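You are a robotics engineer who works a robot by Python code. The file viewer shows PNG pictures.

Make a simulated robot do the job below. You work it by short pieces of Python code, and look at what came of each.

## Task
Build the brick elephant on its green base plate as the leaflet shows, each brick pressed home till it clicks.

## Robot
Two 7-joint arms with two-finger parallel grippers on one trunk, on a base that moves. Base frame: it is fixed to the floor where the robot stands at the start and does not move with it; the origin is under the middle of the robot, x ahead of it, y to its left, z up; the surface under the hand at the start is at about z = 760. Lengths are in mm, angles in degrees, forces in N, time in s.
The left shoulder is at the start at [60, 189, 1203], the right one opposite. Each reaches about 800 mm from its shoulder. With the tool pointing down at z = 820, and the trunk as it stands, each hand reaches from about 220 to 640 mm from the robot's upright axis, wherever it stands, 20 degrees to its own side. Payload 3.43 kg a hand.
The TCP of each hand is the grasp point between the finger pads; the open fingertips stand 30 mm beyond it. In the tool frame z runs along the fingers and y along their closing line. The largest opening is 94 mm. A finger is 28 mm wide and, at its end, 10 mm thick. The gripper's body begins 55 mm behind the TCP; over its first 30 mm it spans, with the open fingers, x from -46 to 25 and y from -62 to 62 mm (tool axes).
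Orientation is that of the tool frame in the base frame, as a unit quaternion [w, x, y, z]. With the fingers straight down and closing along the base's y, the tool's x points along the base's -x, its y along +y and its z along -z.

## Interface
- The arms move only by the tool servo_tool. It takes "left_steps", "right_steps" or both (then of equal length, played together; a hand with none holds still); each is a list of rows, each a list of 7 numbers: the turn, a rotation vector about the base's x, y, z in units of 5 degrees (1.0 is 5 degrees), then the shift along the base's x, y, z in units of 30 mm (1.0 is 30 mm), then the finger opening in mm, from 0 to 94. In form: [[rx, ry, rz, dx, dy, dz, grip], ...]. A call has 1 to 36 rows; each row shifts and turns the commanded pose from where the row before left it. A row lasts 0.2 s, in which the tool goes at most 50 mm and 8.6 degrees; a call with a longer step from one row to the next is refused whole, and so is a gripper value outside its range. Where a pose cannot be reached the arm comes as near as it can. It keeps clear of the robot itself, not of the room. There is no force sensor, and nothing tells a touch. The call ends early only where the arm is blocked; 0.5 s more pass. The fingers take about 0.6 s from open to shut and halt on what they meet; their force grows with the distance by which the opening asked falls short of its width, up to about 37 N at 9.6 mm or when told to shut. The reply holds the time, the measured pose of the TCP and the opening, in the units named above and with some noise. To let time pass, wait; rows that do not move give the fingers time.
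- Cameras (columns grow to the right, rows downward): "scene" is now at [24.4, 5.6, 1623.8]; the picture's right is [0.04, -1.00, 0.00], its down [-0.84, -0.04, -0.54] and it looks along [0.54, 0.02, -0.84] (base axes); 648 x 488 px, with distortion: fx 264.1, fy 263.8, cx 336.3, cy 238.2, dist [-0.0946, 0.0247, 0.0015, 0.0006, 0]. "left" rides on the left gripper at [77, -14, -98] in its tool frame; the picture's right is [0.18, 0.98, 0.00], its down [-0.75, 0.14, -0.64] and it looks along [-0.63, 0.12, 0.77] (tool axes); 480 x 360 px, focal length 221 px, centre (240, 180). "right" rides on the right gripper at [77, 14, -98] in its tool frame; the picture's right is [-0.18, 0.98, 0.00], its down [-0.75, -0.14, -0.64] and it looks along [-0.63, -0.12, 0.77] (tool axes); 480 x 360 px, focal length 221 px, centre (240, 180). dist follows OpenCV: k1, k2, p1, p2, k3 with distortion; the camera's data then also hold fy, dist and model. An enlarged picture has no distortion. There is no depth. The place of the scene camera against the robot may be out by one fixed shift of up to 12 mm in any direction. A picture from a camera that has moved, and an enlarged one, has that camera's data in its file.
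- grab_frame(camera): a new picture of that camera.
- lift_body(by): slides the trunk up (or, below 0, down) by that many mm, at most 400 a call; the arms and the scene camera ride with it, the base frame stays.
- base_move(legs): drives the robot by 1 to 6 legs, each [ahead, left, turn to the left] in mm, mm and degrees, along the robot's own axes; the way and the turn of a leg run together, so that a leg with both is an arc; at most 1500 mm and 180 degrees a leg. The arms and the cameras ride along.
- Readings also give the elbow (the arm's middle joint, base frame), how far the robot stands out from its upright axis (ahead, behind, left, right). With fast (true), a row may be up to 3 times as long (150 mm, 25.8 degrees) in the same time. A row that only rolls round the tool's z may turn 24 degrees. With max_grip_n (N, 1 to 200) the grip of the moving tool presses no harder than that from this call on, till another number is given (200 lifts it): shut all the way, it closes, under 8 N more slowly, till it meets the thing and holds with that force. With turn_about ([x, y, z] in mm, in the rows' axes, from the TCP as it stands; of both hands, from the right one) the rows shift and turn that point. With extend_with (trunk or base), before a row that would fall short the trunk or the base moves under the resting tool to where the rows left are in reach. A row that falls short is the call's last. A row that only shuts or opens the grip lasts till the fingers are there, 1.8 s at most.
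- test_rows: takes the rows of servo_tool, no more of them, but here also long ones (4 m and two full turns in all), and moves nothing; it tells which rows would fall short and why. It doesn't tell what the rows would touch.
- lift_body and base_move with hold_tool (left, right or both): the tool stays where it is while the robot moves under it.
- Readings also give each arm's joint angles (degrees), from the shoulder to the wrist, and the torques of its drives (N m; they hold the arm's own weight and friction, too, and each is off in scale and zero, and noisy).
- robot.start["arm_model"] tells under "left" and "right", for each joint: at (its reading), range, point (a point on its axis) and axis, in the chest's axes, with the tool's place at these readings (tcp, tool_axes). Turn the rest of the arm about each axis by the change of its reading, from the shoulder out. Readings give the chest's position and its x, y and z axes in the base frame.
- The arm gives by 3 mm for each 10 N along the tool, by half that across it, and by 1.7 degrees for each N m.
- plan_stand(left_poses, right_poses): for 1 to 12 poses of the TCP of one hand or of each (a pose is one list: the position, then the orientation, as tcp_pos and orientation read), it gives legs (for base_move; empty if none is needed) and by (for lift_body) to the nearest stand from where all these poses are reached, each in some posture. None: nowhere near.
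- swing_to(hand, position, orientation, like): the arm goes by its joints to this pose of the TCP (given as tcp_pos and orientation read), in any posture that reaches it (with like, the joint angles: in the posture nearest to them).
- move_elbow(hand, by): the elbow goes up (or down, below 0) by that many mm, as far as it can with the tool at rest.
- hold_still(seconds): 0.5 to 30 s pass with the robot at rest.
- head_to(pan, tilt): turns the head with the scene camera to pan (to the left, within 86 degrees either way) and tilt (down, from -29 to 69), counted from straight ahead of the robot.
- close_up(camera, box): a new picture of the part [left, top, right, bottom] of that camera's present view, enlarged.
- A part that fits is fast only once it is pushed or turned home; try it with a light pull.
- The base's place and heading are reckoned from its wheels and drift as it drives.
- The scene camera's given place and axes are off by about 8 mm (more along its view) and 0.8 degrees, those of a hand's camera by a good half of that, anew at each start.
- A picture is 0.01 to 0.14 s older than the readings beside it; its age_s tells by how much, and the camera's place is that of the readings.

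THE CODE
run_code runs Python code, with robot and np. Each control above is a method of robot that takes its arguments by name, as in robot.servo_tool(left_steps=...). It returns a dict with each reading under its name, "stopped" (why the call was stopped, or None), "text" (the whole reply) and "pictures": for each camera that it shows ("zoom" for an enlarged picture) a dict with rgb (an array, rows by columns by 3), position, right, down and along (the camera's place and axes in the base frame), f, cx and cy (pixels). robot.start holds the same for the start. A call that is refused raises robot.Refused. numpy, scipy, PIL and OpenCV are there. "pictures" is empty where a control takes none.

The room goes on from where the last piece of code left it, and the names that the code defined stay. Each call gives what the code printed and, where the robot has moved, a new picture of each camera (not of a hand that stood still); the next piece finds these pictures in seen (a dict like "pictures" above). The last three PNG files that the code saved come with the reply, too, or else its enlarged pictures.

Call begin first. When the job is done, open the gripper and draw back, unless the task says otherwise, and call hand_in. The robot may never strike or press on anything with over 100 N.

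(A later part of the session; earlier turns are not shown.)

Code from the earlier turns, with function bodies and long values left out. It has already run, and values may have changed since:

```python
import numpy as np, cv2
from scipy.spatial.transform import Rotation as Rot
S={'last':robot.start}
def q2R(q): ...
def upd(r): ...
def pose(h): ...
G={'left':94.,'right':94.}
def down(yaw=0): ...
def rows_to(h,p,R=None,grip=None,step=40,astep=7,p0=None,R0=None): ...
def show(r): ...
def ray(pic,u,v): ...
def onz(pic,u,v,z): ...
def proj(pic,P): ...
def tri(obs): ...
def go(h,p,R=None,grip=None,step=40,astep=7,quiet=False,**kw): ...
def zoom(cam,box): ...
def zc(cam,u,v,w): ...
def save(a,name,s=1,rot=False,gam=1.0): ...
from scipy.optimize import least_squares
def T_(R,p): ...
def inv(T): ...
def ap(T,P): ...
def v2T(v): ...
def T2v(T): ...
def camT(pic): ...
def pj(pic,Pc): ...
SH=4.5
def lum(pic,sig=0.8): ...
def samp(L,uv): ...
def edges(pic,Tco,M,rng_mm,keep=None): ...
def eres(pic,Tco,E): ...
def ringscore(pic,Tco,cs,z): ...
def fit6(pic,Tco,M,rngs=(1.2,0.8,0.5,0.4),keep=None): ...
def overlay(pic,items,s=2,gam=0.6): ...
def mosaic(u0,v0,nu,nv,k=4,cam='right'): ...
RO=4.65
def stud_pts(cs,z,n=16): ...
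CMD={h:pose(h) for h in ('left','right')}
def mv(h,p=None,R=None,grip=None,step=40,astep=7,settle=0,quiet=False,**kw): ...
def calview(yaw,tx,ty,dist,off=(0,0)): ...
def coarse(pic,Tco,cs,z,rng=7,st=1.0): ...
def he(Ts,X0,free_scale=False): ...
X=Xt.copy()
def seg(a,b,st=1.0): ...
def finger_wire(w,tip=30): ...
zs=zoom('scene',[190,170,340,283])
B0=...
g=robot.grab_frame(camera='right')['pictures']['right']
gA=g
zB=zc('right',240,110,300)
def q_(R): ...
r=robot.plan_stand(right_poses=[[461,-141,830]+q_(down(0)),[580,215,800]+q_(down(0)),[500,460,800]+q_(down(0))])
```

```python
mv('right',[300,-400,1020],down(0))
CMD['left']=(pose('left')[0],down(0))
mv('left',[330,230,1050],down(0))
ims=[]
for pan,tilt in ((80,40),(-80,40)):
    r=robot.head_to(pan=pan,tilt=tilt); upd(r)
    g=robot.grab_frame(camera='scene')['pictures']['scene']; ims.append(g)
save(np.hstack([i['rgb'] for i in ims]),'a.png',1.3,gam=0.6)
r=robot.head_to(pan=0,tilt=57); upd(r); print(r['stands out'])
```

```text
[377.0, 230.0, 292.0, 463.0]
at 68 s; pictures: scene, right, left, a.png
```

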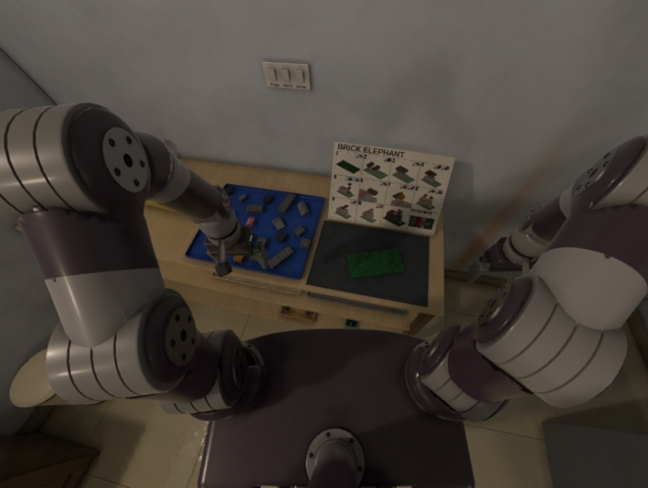

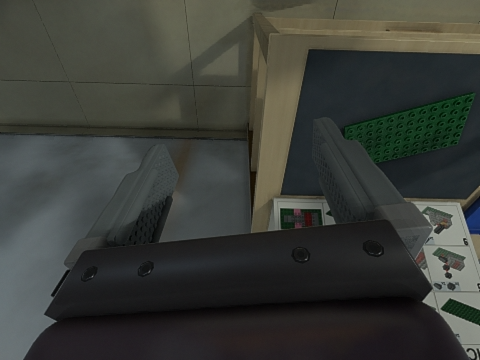

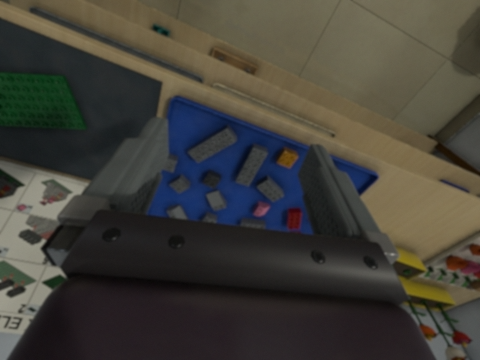

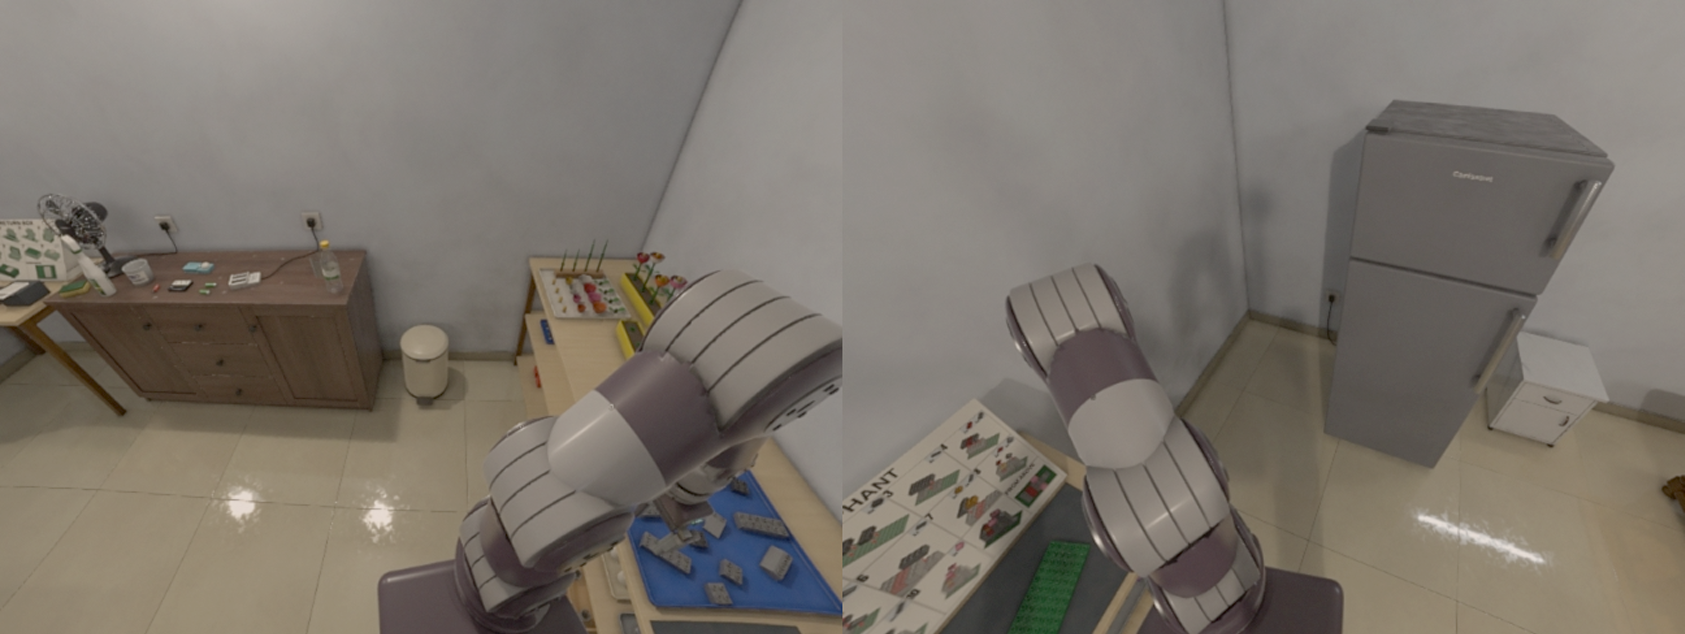

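```python
TH=-11.3
nv=np.array([np.cos(np.radians(TH)),np.sin(np.radians(TH))]); tv_=np.array([-nv[1],nv[0]])
def dt2xy(d,t): return nv*(335+d)+tv_*t
def xy2dt(p): return np.array([np.dot(p[:2],nv)-335,np.dot(p[:2],tv_)])
D=np.eye(4)  # odometry frame <- world frame
def baseT():
    x,y,h=S['last']['robot x, y, heading']; return T_(Rot.from_euler('z',h,degrees=True),[x,y,0])
def yawof(T): return np.degrees(np.arctan2(T[1,0],T[0,0]))
def drive(legs):
    B0_=baseT()
    r=upd(robot.base_move(legs=[[float(a) for a in l] for l in legs]))
    if r['stopped']: print('BASE STOPPED',r['stopped'])
    dT=baseT()@inv(B0_)
    for h in CMD:
        T=dT@T_(CMD[h][1],CMD[h][0]); CMD[h]=(T[:3,3],Rot.from_matrix(T[:3,:3]))
    return r
def stand(d,t,hd=90):
    Tt=D@T_(Rot.from_euler('z',TH+hd,degrees=True),np.r_[dt2xy(d,t),0])
    rel=inv(baseT())@Tt
    a=yawof(rel)
    legs=[[rel[0,3],rel[1,3],0]]
    if abs(a)>0.7: legs.append([0,0,a])
    return drive(legs)
r=drive([[-110,0,0],[0,0,78.5]]); print(r['robot x, y, heading'],r['stands out'])
r=stand(-300,100); print(r['robot x, y, heading'],r['stands out'],CMD['right'][0],pose('right')[0])
upd(robot.head_to(pan=-75,tilt=55))
```

```text
[-110.6, 0.8, 78.7] [377.0, 260.0, 292.0, 463.0]
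[58.4, 92.3, 79.4] [378.0, 258.0, 291.0, 464.0] [ 510.08  309.92 1020.  ] [ 506.1  312.8 1020.4]
at 77 s; pictures: scene, right, left
```

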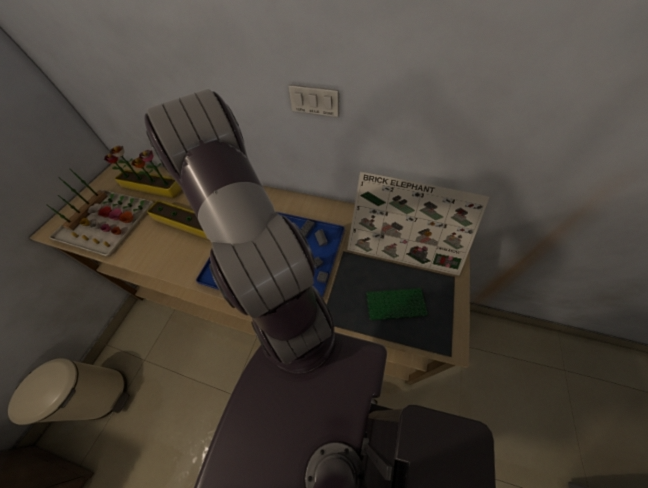

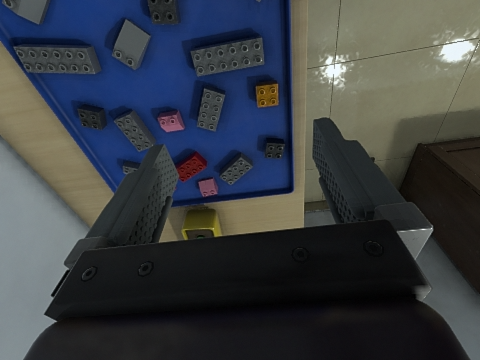

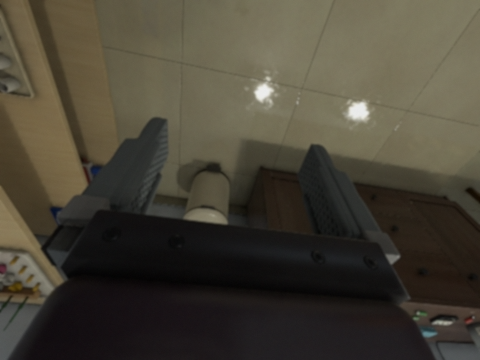

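```python
def toolT(): p,R=pose('right'); return T_(R,p)
def resync(h='right',n=1):
    p,R=pose(h); e=(R*down(0).inv()).as_euler('zyx',degrees=True); CMD[h]=(p,down(e[0]))
mv('right',settle=2); print(CMD['right'][0],pose('right')[0],(pose('right')[1]*CMD['right'][1].inv()).as_rotvec(degrees=True))
CMD['right']=(pose('right')[0],CMD['right'][1])
r=mv('right',np.r_[dt2xy(270,400),990],down(TH),settle=2); print(r['right_joint angles'],pose('right')[0]-CMD['right'][0])
m=mosaic(0,0,3,2,3); SV=m
save(m['rgb'],'a.png',1,gam=0.6)
```

```text
OFF [-6.58  1.28  1.7 ]
[ 510.08  309.92 1020.  ] [ 503.5  311.2 1021.7] [ 0.32 -0.03  0.09]
[58.6, 32.8, 31.3, 74.9, -0.4, 40.7, 32.4] [-0.75  1.1   0.4 ]
at 80 s; pictures: scene, right, a.png
```

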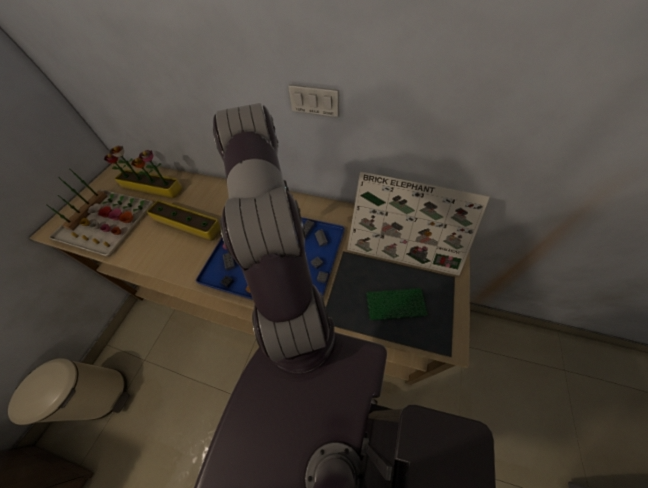

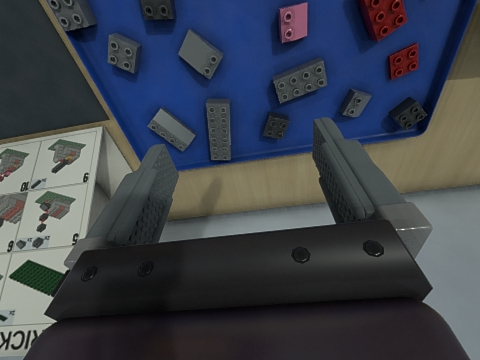

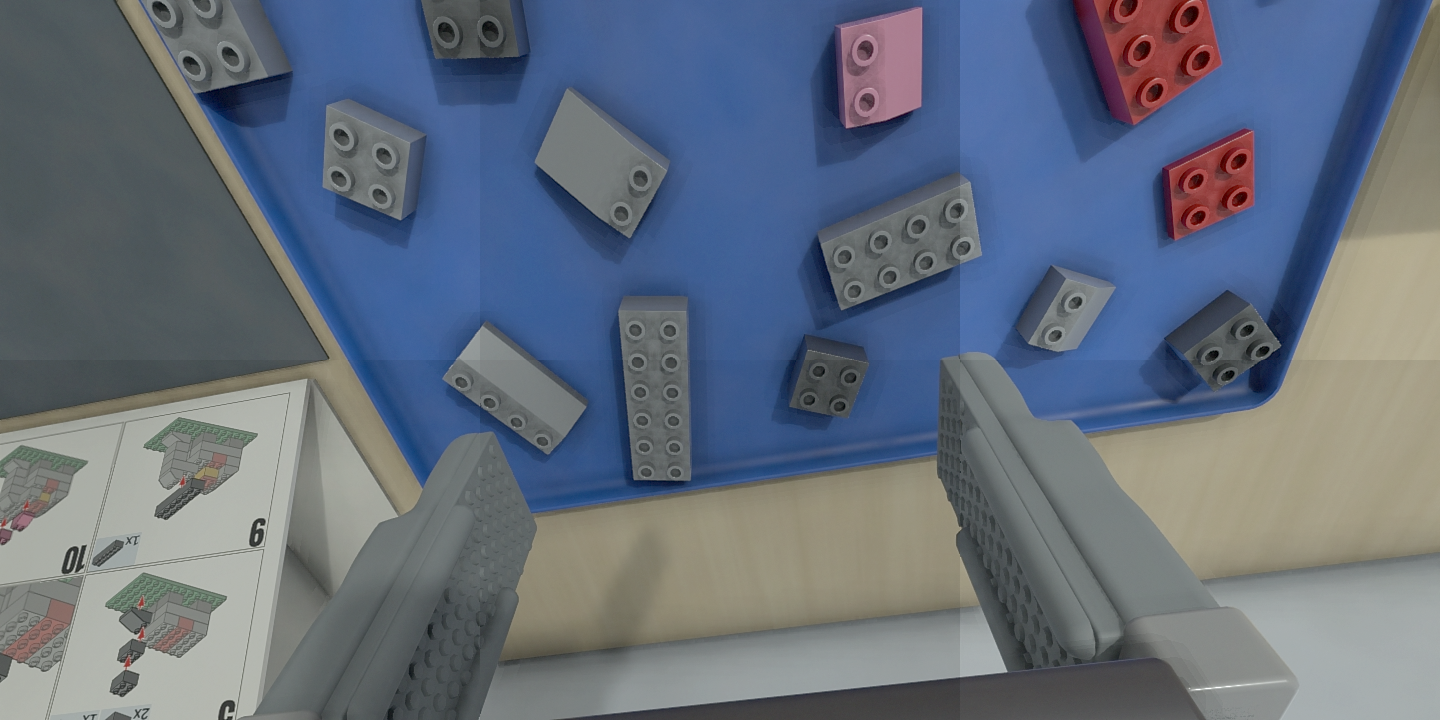

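```python
r=mv('right',np.r_[dt2xy(110,400),990],down(TH),settle=2); print(r['right_joint angles'],pose('right')[0]-CMD['right'][0])
m=mosaic(0,0,3,2,3); SV2=m
save(m['rgb'],'a.png',1,gam=0.6)
```

```text
[43.5, 10.9, 43.2, 101.5, -0.8, 24.4, 47.8] [ 1.25 -0.05  0.7 ]
at 82 s; pictures: scene, right, a.png
```

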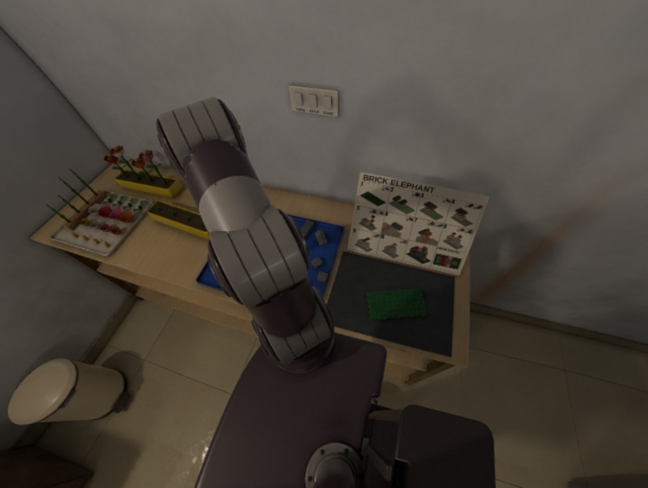

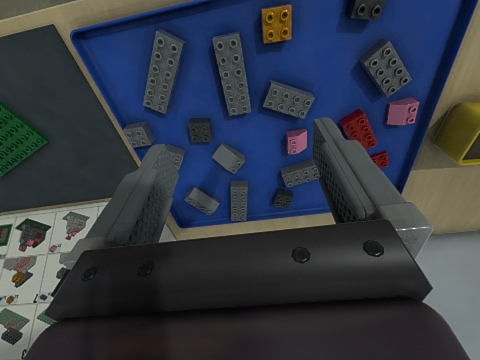

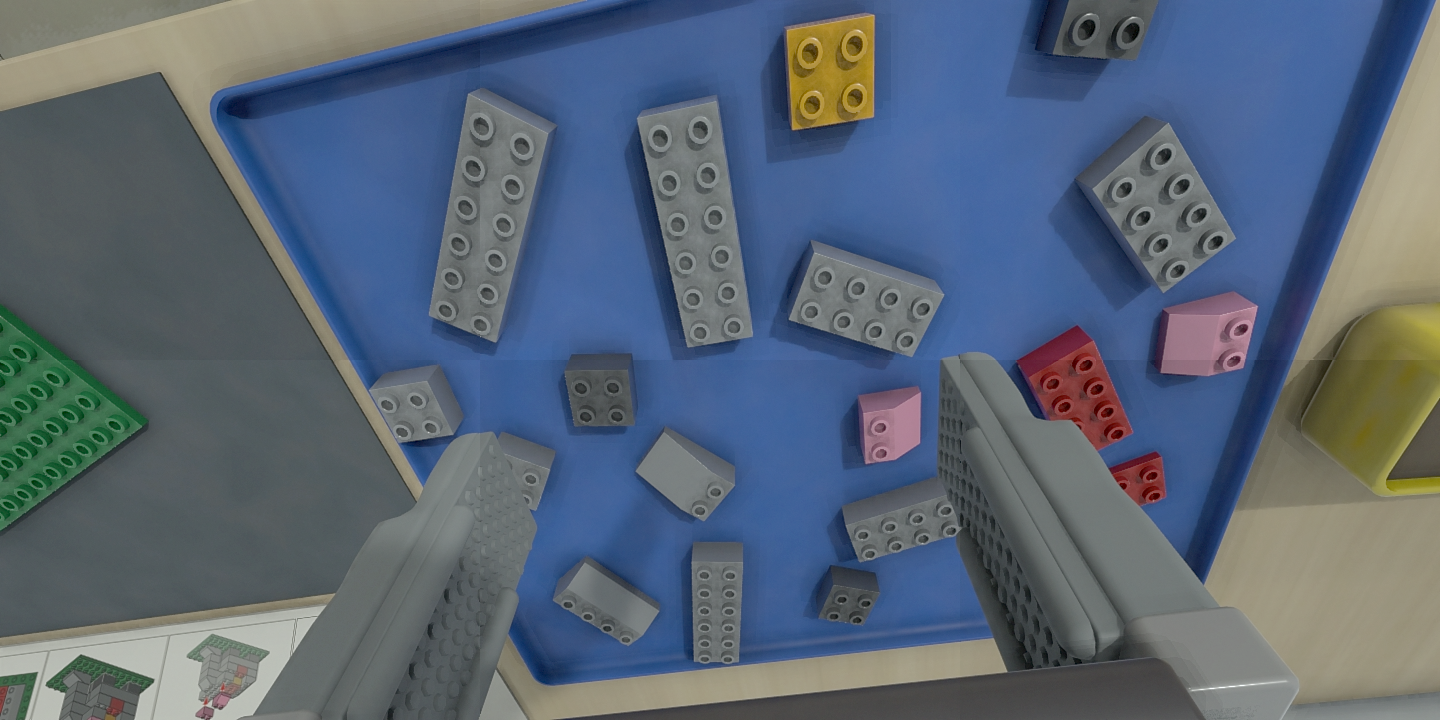

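```python
TY={'b22':(2,2,19.2,0),'b24':(4,2,19.2,0),'b26':(6,2,19.2,0),'p22':(2,2,6.4,0),'s22':(2,2,19.2,1),'s32':(3,2,19.2,1),'s24':(2,4,19.2,1)}
LIP=4.8
def studs_of(ty):
    nx,ny,h,sl=TY[ty]
    return [((i-(nx-1)/2)*16,(j-(ny-1)/2)*16) for i in range(1 if sl else nx) for j in range(ny)]
def line_pts(a,b,nrm,st=1.5):
    a=np.array(a,float);b=np.array(b,float);L=np.linalg.norm(b-a);n=max(2,int(L/st))
    Pp=a+((np.arange(n)+.5)/n)[:,None]*(b-a)
    return Pp,np.tile((b-a)/L,(n,1)),np.tile(np.array(nrm,float),(n,1)),np.zeros(n)
def cat(ms): return tuple(np.concatenate([m[i] for m in ms]) for i in range(4))
def model(ty):
    nx,ny,h,sl=TY[ty]; a=nx*8-0.1; b=ny*8-0.1
    ms=[stud_pts(studs_of(ty),h+SH,20)]
    xe=-a+15.9 if sl else a
    ms+=[line_pts((-a,-b,h),(-a,b,h),(-1,0,0)),line_pts((-a,-b,h),(xe,-b,h),(0,-1,0)),line_pts((-a,b,h),(xe,b,h),(0,1,0))]
    if sl:
        ms+=[line_pts((xe,s*b,h),(a,s*b,LIP),(0,s,0)) for s in (-1,1)]+[line_pts((a,-b,LIP),(a,b,LIP),(1,0,0))]
    else: ms+=[line_pts((a,-b,h),(a,b,h),(1,0,0))]
    return cat(ms)
MOD={t:model(t) for t in TY}
def wire(ty,st=1.0):
    nx,ny,h,sl=TY[ty]; a=nx*8-0.1; b=ny*8-0.1
    o=[MOD[ty][0]]
    c=[(-a,-b),(a,-b),(a,b),(-a,b)]
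    for k in range(4):
        o.append(seg(c[k]+(0,),c[(k+1)%4]+(0,),2)); o.append(seg(c[k]+(0,),c[k]+(LIP if sl and c[k][0]>0 else h,),2))
    return np.vstack(o)
def selfvis(ty,Tco):
    # hide outline points that lie behind a stud
    Pp=MOD[ty][0]; o=inv(Tco)[:3,3]; h=TY[ty][2]; keep=np.ones(len(Pp),bool)
    low=Pp[:,2]<h+0.1
    for zz in (h+0.2,h+SH/2,h+SH):
        t=(zz-Pp[:,2])/(o[2]-Pp[:,2]); Q=Pp+t[:,None]*(o-Pp)
        for c in studs_of(ty): keep&=~(low&(np.hypot(Q[:,0]-c[0],Q[:,1]-c[1])<RO+0.8))
    return keep
def Tcam(m):
    return T_(m['tcp'][1],m['tcp'][0])@X
def yT(x,y,z,yaw): return T_(Rot.from_euler('z',yaw,degrees=True),[x,y,z])
def fitP(pic,Tco,ty,sig,rngs=(1.5,1.0,0.6,0.4),keepf=None,M=None):
    # sig: prior sigma for (x,y,z,rx,ry,rz) in the part's frame about the first guess
    T0=Tco.copy(); sig=np.array(sig,float); v=np.zeros(6)
    for rg in rngs:
        Tco=T0@v2T(v)
        keep=selfvis(ty,Tco) if M is None else np.ones(len(M[0]),bool)
        MM=MOD[ty] if M is None else M
        if keepf is not None: keep&=keepf(Tco,MM[0])
        E=edges(pic,Tco,MM,rg,keep); fs=max(0.4,0.25*rg*E['sc'])
        def f(v):
            e=eres(pic,T0@v2T(v),E)/fs
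            return np.r_[np.sign(e)*np.sqrt(np.log1p(e*e)),v/sig*2]
        s=least_squares(f,v); v=s.x
    Tco=T0@v2T(v); e=np.abs(eres(pic,Tco,E)/E['w'])/E['sc']
    return Tco,dict(med=round(float(np.median(e)),3),inl=round(float((e<0.25).sum()/max(1,keep.sum())),2),n=int(keep.sum()),v=v)
def onzT(pic,Tc,u,v,z):
    d=Tc[:3,:3]@np.array([(u-pic['cx'])/pic['f'],(v-pic['cy'])/pic['f'],1]); o=Tc[:3,3]; return o+d*(z-o[2])/d[2]
ZT=762.
INI={'g22a':('b22',SV,(342,137),(381,197)),'s32':('s32',SV,(640,178),(621,213),(560,140)),'s24':('s24',SV,(463,382),(543,442),(560,370)),
'g26a':('b26',SV,(635,330),(676,472)),'k2':('b22',SV,(819,371),(841,406)),'g24a':('b24',SV,(844,257),(962,247)),'s22':('s22',SV,(1074,302),(1053,335),(1110,330)),
'k1':('b22',SV,(1209,355),(1262,350)),'rp':('p22',SV,(1193,180),(1237,199)),'p2':('s22',SV,(864,50),(866,102),(920,70)),
'g26c':('b26',SV2,(482,126),(481,325)),'g26b':('b26',SV2,(659,138),(733,327)),'o':('b22',SV2,(809,53),(854,97)),'g24b':('b24',SV2,(824,278),(905,341)),
'g24c':('b24',SV2,(1122,189),(1214,241)),'p1':('s22',SV2,(1239,329),(1232,360),(1170,340)),'r24':('b24',SV2,(1051,383),(1115,433)),'k3':('b22',SV2,(582,388),(616,416)),
'g22b':('b22',SV2,(386,405),(426,428))}
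BR={};items={id(SV):[],id(SV2):[]}
for n,a in INI.items():
    ty,pic=a[:2]; nx,ny,h,sl=TY[ty]; Tc=Tcam(pic)
    A=onzT(pic,Tc,*a[2],ZT+h+SH);B=onzT(pic,Tc,*a[3],ZT+h+SH); c=(A+B)/2; ang=np.degrees(np.arctan2(*(B-A)[1::-1]))
    if sl:
        Hh=onzT(pic,Tc,*a[4],ZT+h); yaw=ang+90
        if np.dot([np.cos(np.radians(yaw)),np.sin(np.radians(yaw))],(Hh-c)[:2])<0: yaw+=180
        c=c+(nx-1)*8*np.array([np.cos(np.radians(yaw)),np.sin(np.radians(yaw)),0]); T=yT(c[0],c[1],ZT,yaw)
    else:
        da=np.degrees(np.arctan2(ny-1,nx-1))
        T=max([yT(c[0],c[1],ZT,ang+s*da) for s in (-1,1)],key=lambda T:ringscore(pic,inv(Tc)@T,studs_of(ty),h+SH))
    Tco,q=fitP(pic,inv(Tc)@T,ty,[5,5,5,.1,.1,10]); T=Tc@Tco
    BR[n]=dict(ty=ty,T=T,where='tray'); items[id(pic)].append((Tco,MOD[ty][0],(255,255,0)))
    print(n,T[:3,3],round(yawof(T),1),xy2dt(T[:3,3]),q['med'],q['inl'])
save(overlay(SV,items[id(SV)],1.3),'a.png'); save(overlay(SV2,items[id(SV2)],1.3),'b.png')
```

```text
g22a [595.88 146.89 762.62] -45.6 [220.54 260.8 ] 0.086 0.97
s32 [632.19 234.7  764.51] -145.3 [238.94 354.03] 0.066 0.96
s24 [708.17 145.28 764.19] 113.7 [330.98 281.23] 0.11 0.75
g26a [737.34 212.3  763.62] -22.3 [346.44 352.67] 0.105 0.93
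k2 [760.27 295.98 762.45] -34.1 [352.54 439.21] 0.082 0.89
g24a [708.63 343.29 764.15] 91.0 [292.62 475.49] 0.073 0.98
s22 [770.83 412.71 762.57] 52.7 [340.01 555.75] 0.154 0.69
k1 [812.08 480.2  764.11] 28.9 [367.24 630.01] 0.177 0.72
rp [738.13 474.63 761.49] 96.0 [295.82 610.06] 0.11 0.79
p2 [643.09 351.06 764.58] 78.4 [226.83 470.27] 0.095 0.85
g26c [480.91 207.37 763.71] -46.4 [ 95.96 297.58] 0.066 0.99
g26b [517.43 293.78 764.33] -11.5 [114.83 389.47] 0.075 0.89
o [482.12 361.98 764.07] 76.3 [ 66.85 449.44] 0.053 0.97
g24b [573.1  352.89 764.43] 51.6 [157.84 458.35] 0.078 0.96
g24c [580.68 479.8  763.73] 26.5 [140.4  584.28] 0.103 0.93
p1 [651.44 501.66 765.82] -94.6 [205.52 619.58] 0.173 0.56
r24 [662.75 443.23 764.62] 16.2 [228.05 564.51] 0.145 0.65
k3 [570.17 216.38 763.99] 69.4 [181.72 323.91] 0.111 0.87
g22b [541.98 120.91 763.17] 77.9 [172.78 224.77] 0.122 0.84
at 82 s; pictures: a.png, b.png
```

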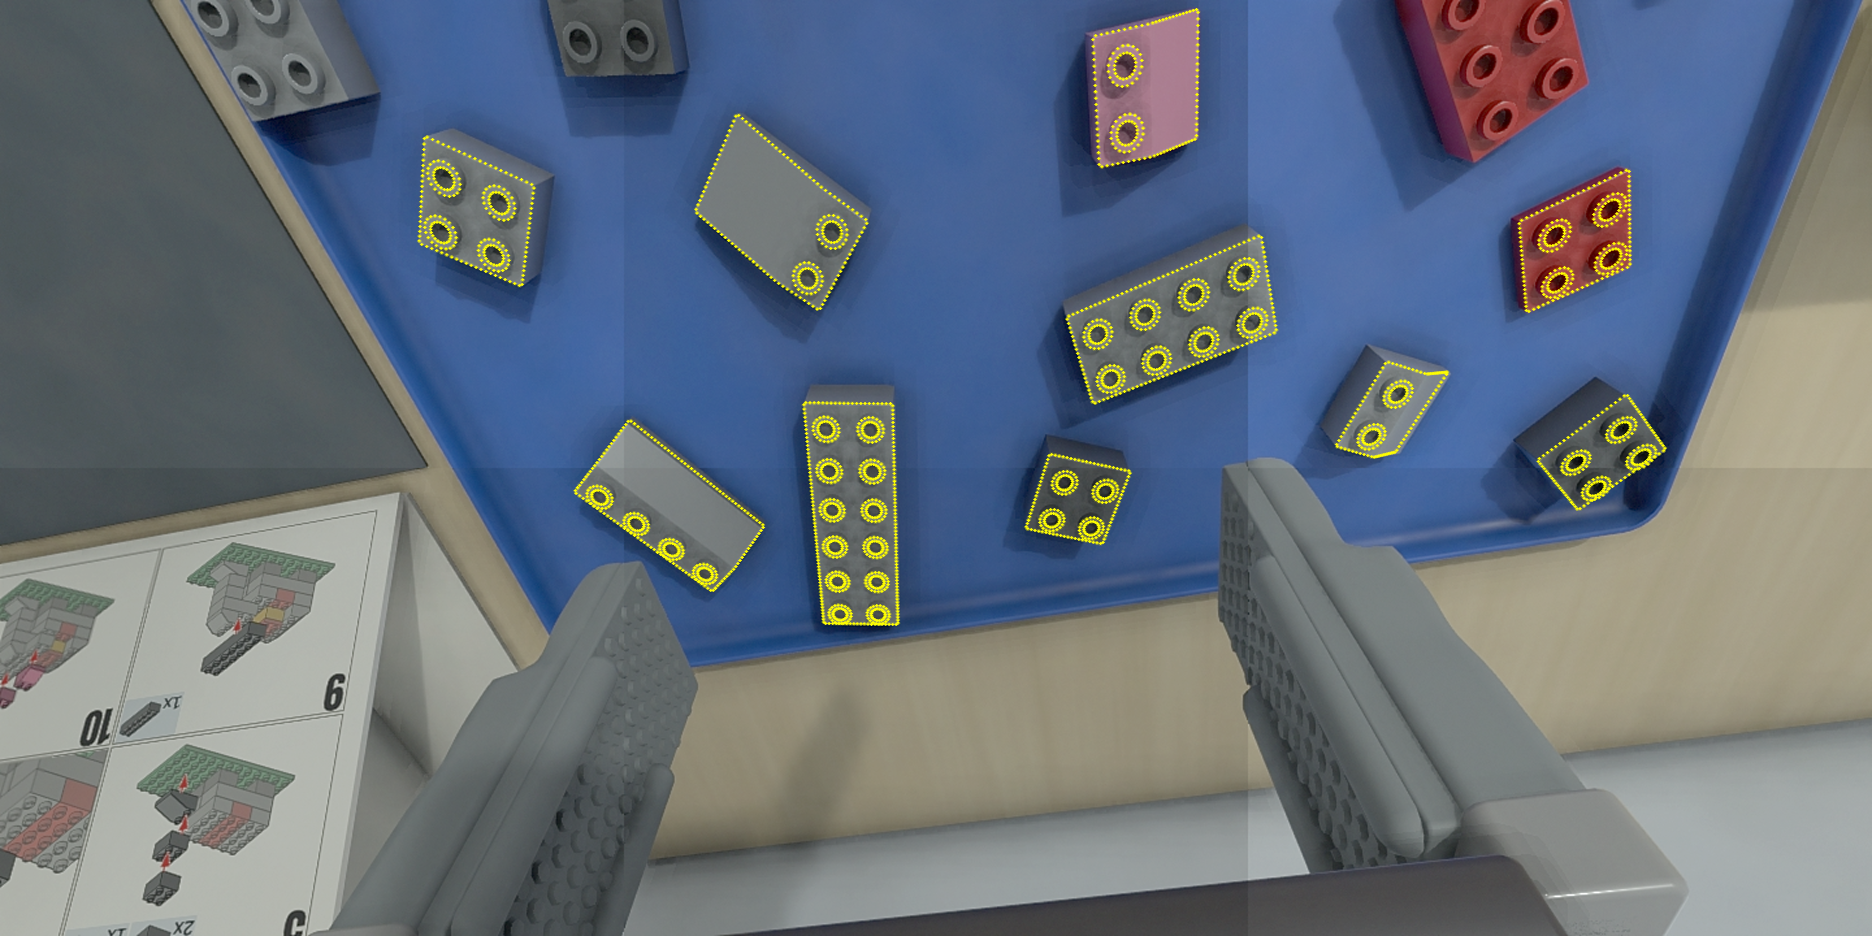

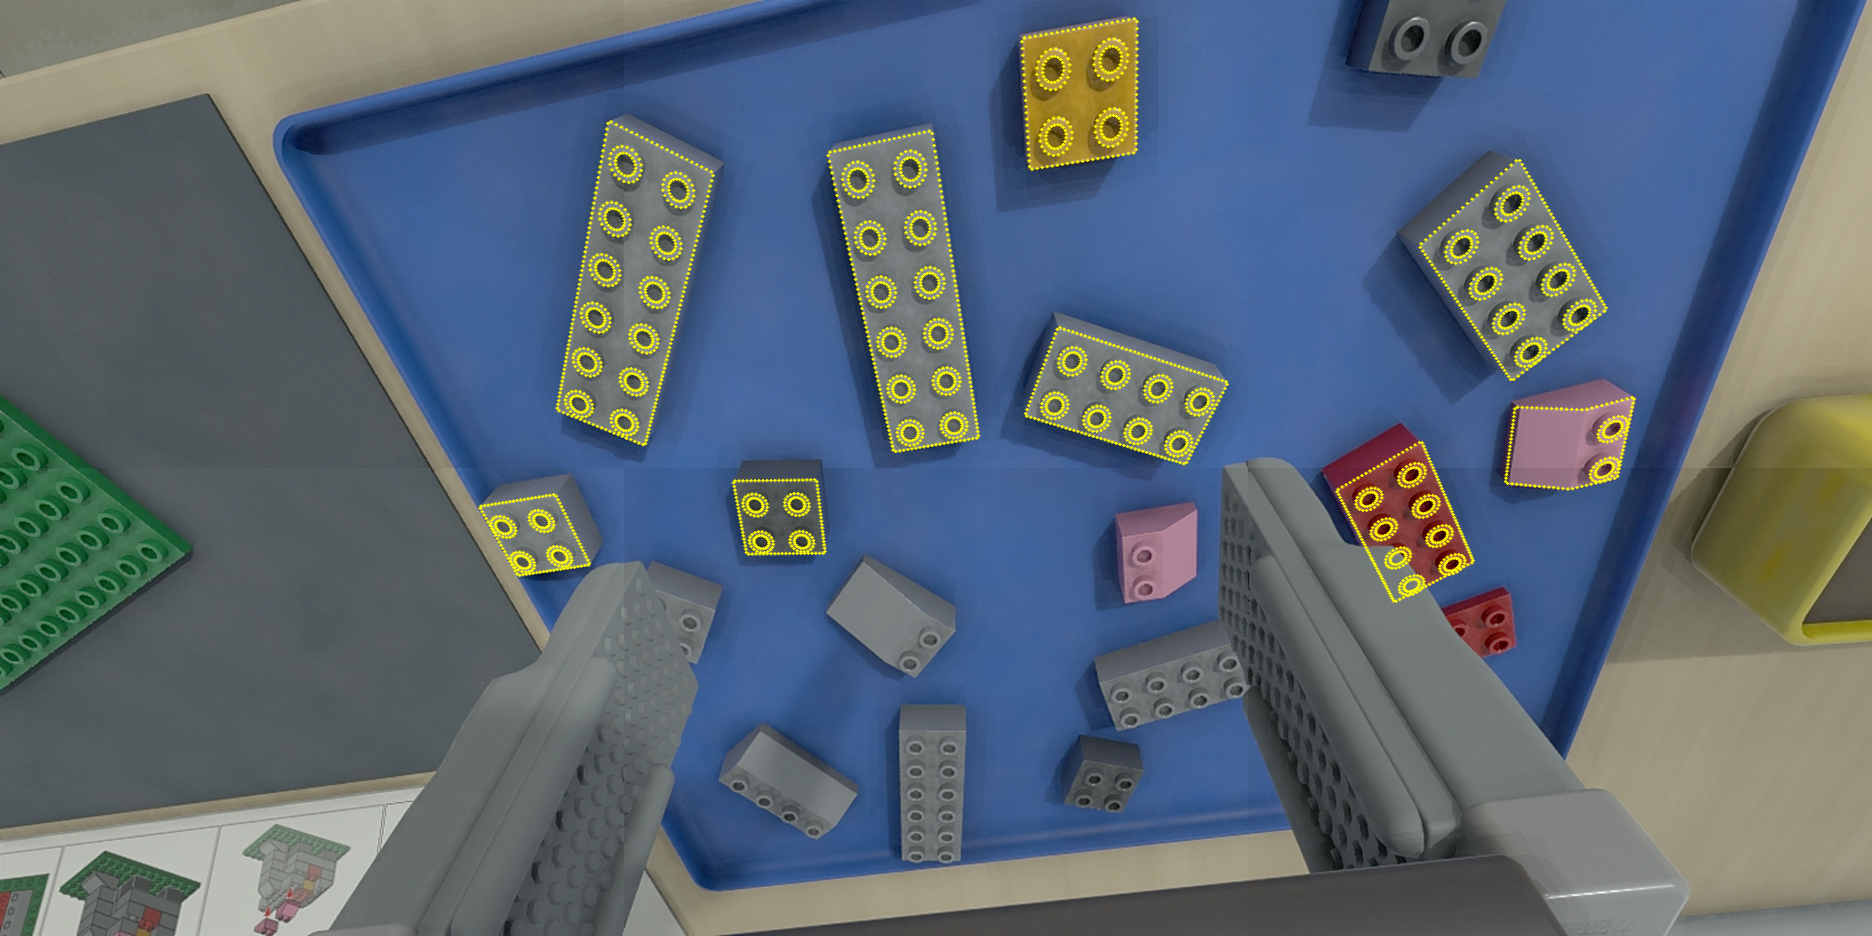

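```python
ZT=764.
Tc=Tcam(SV2); A=onzT(SV2,Tc,1085,29,ZT+23.7);B=onzT(SV2,Tc,1128,34,ZT+23.7); ang=np.degrees(np.arctan2(*(B-A)[1::-1]))
c=(A+B)/2+8*np.array([np.cos(np.radians(ang+90)),np.sin(np.radians(ang+90)),0]); print(A,B,ang,c)
BR['k4']=dict(ty='b22',T=yT(c[0],c[1],ZT,ang),where='tray')
for b in BR.values(): b['T']=yT(b['T'][0,3],b['T'][1,3],ZT,yawof(b['T']))
print('rim corner',tri([(dict(SV,position=Tcam(SV)[:3,3],right=Tcam(SV)[:3,0],down=Tcam(SV)[:3,1],along=Tcam(SV)[:3,2]),1272,400),(dict(SV2,position=Tc[:3,3],right=Tc[:3,0],down=Tc[:3,1],along=Tc[:3,2]),1172,625)]))
for pic,u,v in ((SV2,225,120),(SV2,520,655),(SV2,260,88),(SV2,690,2),(SV2,1420,5),(SV2,1205,570),(SV2,570,683),(SV2,980,637),(SV2,700,70),(SV,1280,360)): print(u,v,xy2dt(onzT(pic,Tcam(pic),u,v,774)))
print('table edge',[xy2dt(onzT(SV2,Tc,u,v,760)) for u,v in ((2,60),(235,2))])
def boxhit(o,Q,lo,hi,plane=None):
    # segment from Q to o (both in the box's frame)
    d=o-Q
    with np.errstate(divide='ignore',invalid='ignore'):
        t1=(lo-Q)/d; t2=(hi-Q)/d
    tn=np.minimum(t1,t2).max(1); tf=np.maximum(t1,t2).min(1)
    tn=np.maximum(tn,0); tf=np.minimum(tf,1)
    if plane is not None:
        nn,c=plane; a=Q@nn-c; b=d@nn
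        with np.errstate(divide='ignore',invalid='ignore'): t=-a/b
        tf=np.where(b>0,np.minimum(tf,t),tf); tn=np.where(b<0,np.maximum(tn,t),tn)
    return tf>tn
def occl_brick(Pc,Tco,ty,mg=0.6):
    Ti=inv(Tco); Q=ap(Ti,Pc); o=Ti[:3,3]; nx,ny,h,sl=TY[ty]; a=nx*8-0.1+mg;b=ny*8-0.1+mg
    pl=None
    if sl:
        nn=np.array([h-LIP,0,(nx-1)*16.]); nn/=np.linalg.norm(nn); pl=(nn,nn@np.array([nx*8-.1,0,LIP])+mg)
    hit=boxhit(o,Q,np.array([-a,-b,0.3]),np.array([a,b,h+mg]),pl)
    near=np.where(boxhit(o,Q,np.array([-a,-b,h]),np.array([a,b,h+SH+mg]))&~hit)[0]
    if len(near):
        Qn=Q[near]
        for zz in (h+0.3,h+SH/2,h+SH+mg*.5):
            t=(zz-Qn[:,2])/(o[2]-Qn[:,2]); W=Qn+t[:,None]*(o-Qn)
            for c in studs_of(ty): hit[near]|=(t>0)&(np.hypot(W[:,0]-c[0],W[:,1]-c[1])<RO+mg)
    return hit
def occl_hand(Pc,w):
    Q=ap(X,Pc); o=X[:3,3]; hit=np.zeros(len(Q),bool); w=w/2
    for s in (-1,1):
        for y0,y1,z0,z1,xx in ((w+0.2,w+11,0,30.3,14.5),(w-1,w+18,-70,12,14.5)):
            if y0<w: 
                hit|=boxhit(o,Q,np.array([-xx,min(s*y0,s*y1),z0]),np.array([xx,max(s*y0,s*y1),2]))
                y0=w+1
            hit|=boxhit(o,Q,np.array([-xx,min(s*y0,s*y1),z0]),np.array([xx,max(s*y0,s*y1),z1]))
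    u=240+221.1*Pc[:,0]/Pc[:,2]; v=180+221.1*Pc[:,1]/Pc[:,2]
    return hit|(v>250-(u-100)*0.1-14)
def gw(): return S['last']['right_gripper_width']
def look(Pc,k=6,mg=8,maxn=(3,3)):
    # mosaic round camera-frame points
    u=240+221.1*Pc[:,0]/Pc[:,2]; v=180+221.1*Pc[:,1]/Pc[:,2]
    u0,u1=max(0,u.min()-mg),min(480,u.max()+mg); v0,v1=max(0,v.min()-mg),min(240,v.max()+mg)
    w=480//k;h=360//k
    nu=min(maxn[0],int(np.ceil((u1-u0)/w))); nv=min(maxn[1],int(np.ceil((v1-v0)/h)))
    m=mosaic((u0+u1)/2-nu*w/2,(v0+v1)/2-nv*h/2,nu,nv,k); m['w']=gw(); return m
def cmdT(): return T_(CMD['right'][1],CMD['right'][0])
def mvT(T,**kw): return mv('right',T[:3,3],Rot.from_matrix(T[:3,:3]),**kw)
def graspT(gyaw,off=(0,0),tip=8.):
    # tool pose in the brick's frame; gyaw 0: closing along the brick's y, camera on its -x side
    return T_(down(gyaw),[off[0],off[1],tip+30])
def findbrick(n,rng=6,show=None):
    b=BR[n]; ty=b['ty']; Tc=toolT()@X; Tco=inv(Tc)@D@b['T']
    m=look(ap(Tco,wire(ty)),k=4 if rng>3 else 6,mg=10 if rng>3 else 5)
    if rng>0: Tco=coarse(m,Tco,studs_of(ty),TY[ty][2]+SH,rng,1.0)[1]
    kf=lambda T,Pp:~occl_hand(ap(T,Pp),m['w'])
    Tco,q=fitP(m,Tco,ty,[3,3,2,.3,.3,8],keepf=kf)
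    if show: save(overlay(m,[(Tco,wire(ty),(255,255,0))],1),show)
    return X@Tco,q,m
n='k3'; Tg=graspT(-90)
T=D@BR[n]['T']@Tg; T[2,3]+=45
mvT(T,grip=50,settle=3)
Ttb,q,m=findbrick(n,6,'a.png'); print(q, T2v(toolT()@Ttb), T2v(BR[n]['T']))
```

```text
[501.71 449.09 787.7 ] [508.85 463.27 787.7 ] 63.23971598972296 [498.14 459.78 787.7 ]
rim corner [826.17 481.86 808.43]
225 120 [ 39.01 208.02]
520 655 [375.42 202.34]
260 88 [ 31.83 228.75]
690 2 [ 36.54 401.08]
1420 5 [ 85.2  662.79]
1205 570 [370.35 665.17]
570 683 [412.85 227.75]
980 637 [411.68 529.1 ]
700 70 [ 57.21 400.62]
1280 360 [382.57 661.59]
table edge [array([  4.56, 123.13]), array([  5.22, 228.  ])]
{'med': 0.058, 'inl': 0.95, 'n': 241, 'v': array([ 0.32,  0.4 ,  0.5 , -0.02,  0.08,  0.03])} [568.86 214.01 764.5   -0.07   0.06  69.47] [570.17 216.38 764.     0.     0.    69.44]
at 85 s; pictures: scene, right, a.png
```

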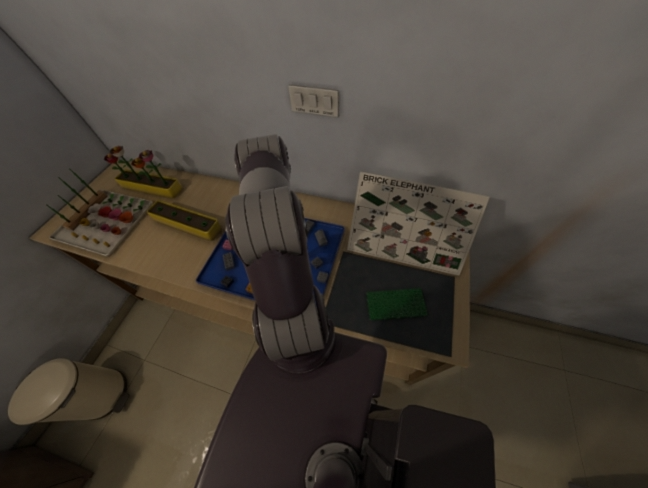

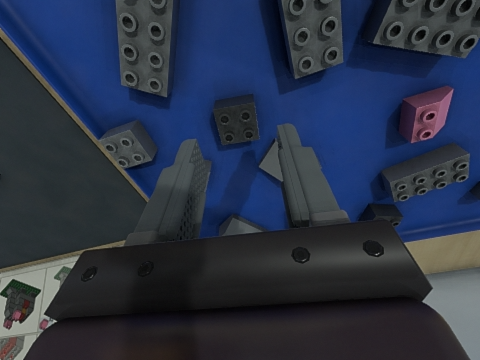

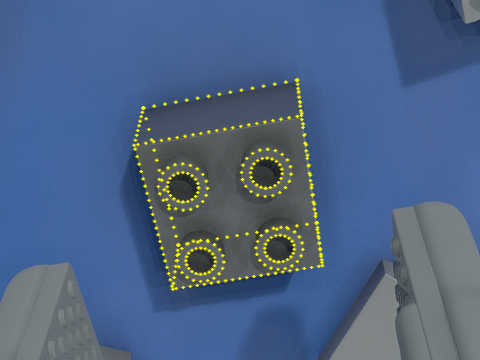

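```python
def clear(n,Tg,w):
    Tt=BR[n]['T']@Tg
    Pp=np.array([(x,s*(w/2+y),30) for x in np.linspace(-14,14,8) for y in (0,5,10.5) for s in (-1,1)],float)
    Pw=ap(Tt,Pp); out=[]
    for k,b in BR.items():
        if k==n or b['where']!='tray': continue
        Q=ap(inv(b['T']),Pw); nx,ny=TY[b['ty']][:2]
        out.append((np.hypot(np.maximum(np.abs(Q[:,0])-nx*8,0),np.maximum(np.abs(Q[:,1])-ny*8,0)).min(),k))
    dt=np.array([xy2dt(p) for p in Pw])
    out.append((min(dt[:,0].min()-42,405-dt[:,0].max(),dt[:,1].min()-207,657-dt[:,1].max()),'rim'))
    return [(round(a,1),k) for a,k in sorted(out)[:2]]
def flat(T):
    # same place, tool exactly vertical
    yaw=yawof(T@inv(T_(down(0),[0,0,0]))); return T_(down(yaw),T[:3,3])
def servo_to(Ttarget_in_tool,dz=0,**kw):
    # shift the commanded pose by the error seen; keep vertical
    Tn=toolT(); Tw=Tn@Ttarget_in_tool
    d=Tw[:3,3]-Tn[:3,3]; dyaw=(yawof(Tw)-yawof(Tn)+180)%360-180
    p,R=CMD['right']
    return mv('right',p+d+[0,0,dz],Rot.from_euler('z',dyaw,degrees=True)*R,**kw),d,dyaw
print(clear('k3',Tg,46))
r,d,dy=servo_to(Ttb@Tg,dz=18,grip=46,settle=2); print(d,dy)
BR[n]['T']=inv(D)@toolT()@inv(Tg)@v2T([0,0,-18,0,0,0])
Ttb,q,m=findbrick(n,2,'a.png'); print(q,T2v(Ttb@Tg))
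r,d,dy=servo_to(Ttb@Tg,step=10,settle=2); print(d,dy)
BR[n]['T']=inv(D)@toolT()@inv(Tg)
Ttb,q,m=findbrick(n,2,'b.png'); print(q,T2v(Ttb@Tg)); print(pose('right')[0],CMD['right'][0])
```

```text
[(np.float64(10.8), 's32'), (np.float64(17.6), 'g26b')]
[ -1.54  -1.53 -46.5 ] -0.13320576444471044
{'med': 0.039, 'inl': 0.95, 'n': 237, 'v': array([-0.48,  0.35,  0.3 , -0.11,  0.06, -0.05])} [-0.58  0.56 17.7   0.06 -0.11  0.05]
[  0.81   0.31 -17.7 ] -0.05068176047797124
{'med': 0.041, 'inl': 0.93, 'n': 234, 'v': array([-0.39, -0.6 , -0.24, -0.07,  0.05, -0.05])} [ 0.44 -0.36  0.24  0.05 -0.07  0.05]
[570.8 214.6 801.7] [569.44 215.16 800.8 ]
at 86 s; pictures: scene, right, a.png, b.png
```

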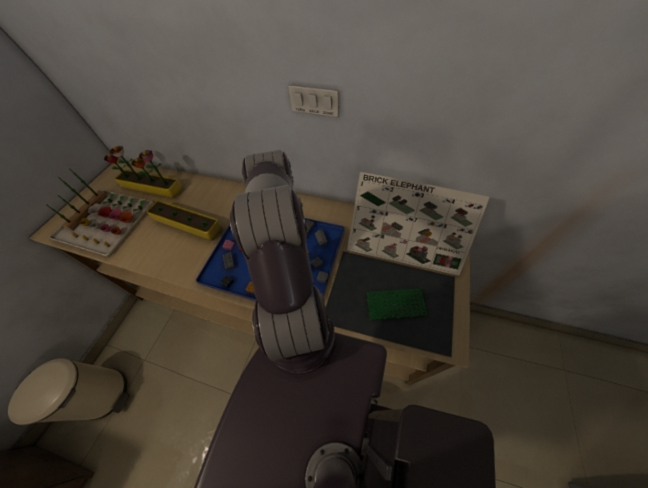

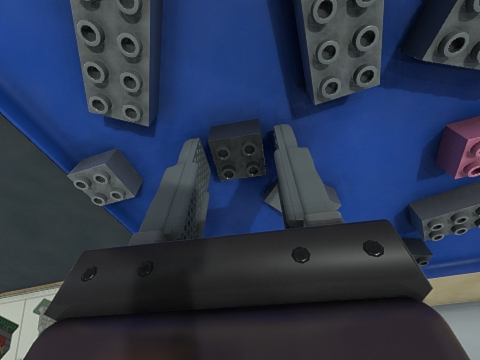

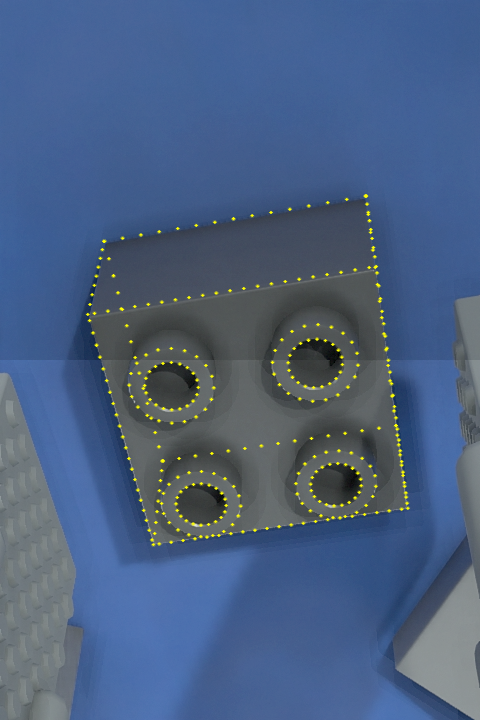

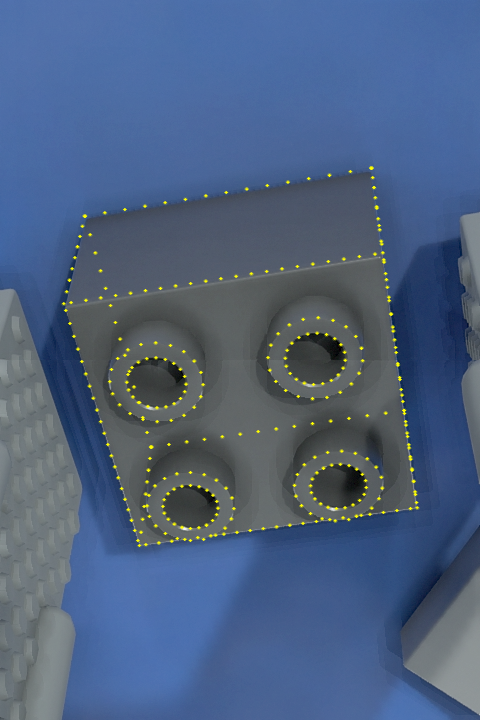

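```python
def gripto(ws,h='right'):
    r=upd(robot.servo_tool(**{h+'_steps':[[0]*6+[float(w)] for w in ws]})); G[h]=float(ws[-1]); return r
HELD={}
def fitheld(m=None,sig=(2,2,2,3,3,3),show=None,rngs=(1.5,1.0,0.6,0.4)):
    ty=HELD['ty']; Tco=inv(X)@HELD['T']
    if m is None: m=look(ap(Tco,wire(ty)),k=6,mg=4)
    kf=lambda T,Pp:~occl_hand(ap(T,Pp),m['w'])
    Tco,q=fitP(m,Tco,ty,sig,rngs,keepf=kf); HELD['T']=X@Tco
    if show: save(overlay(m,[(Tco,wire(ty),(255,255,0))],1),show)
    return q
r=gripto([37,32,27,20,0,0]); print(r['right_gripper_width'])
HELD=dict(n=n,ty=BR[n]['ty'],T=Ttb,Tg=Tg); BR[n]['where']='hand'
q=fitheld(); print(q,T2v(HELD['T']@Tg))
mv('right',CMD['right'][0]+[0,0,20],step=10)
mv('right',CMD['right'][0]+[0,0,90])
q=fitheld(show='a.png'); print(q,T2v(HELD['T']@Tg),gw())
```

```text
30.5
{'med': 0.055, 'inl': 0.94, 'n': 192, 'v': array([ 0.45, -0.63, -0.07, -0.32, -0.26,  0.15])} [ 0.02 -0.08  0.31 -0.21 -0.38 -0.11]
{'med': 0.032, 'inl': 0.81, 'n': 192, 'v': array([ 0.06,  0.45,  0.36,  0.43, -0.03, -0.05])} [ 0.19 -0.04 -0.05 -0.24  0.04 -0.06] 30.5
at 90 s; pictures: scene, right, a.png
```

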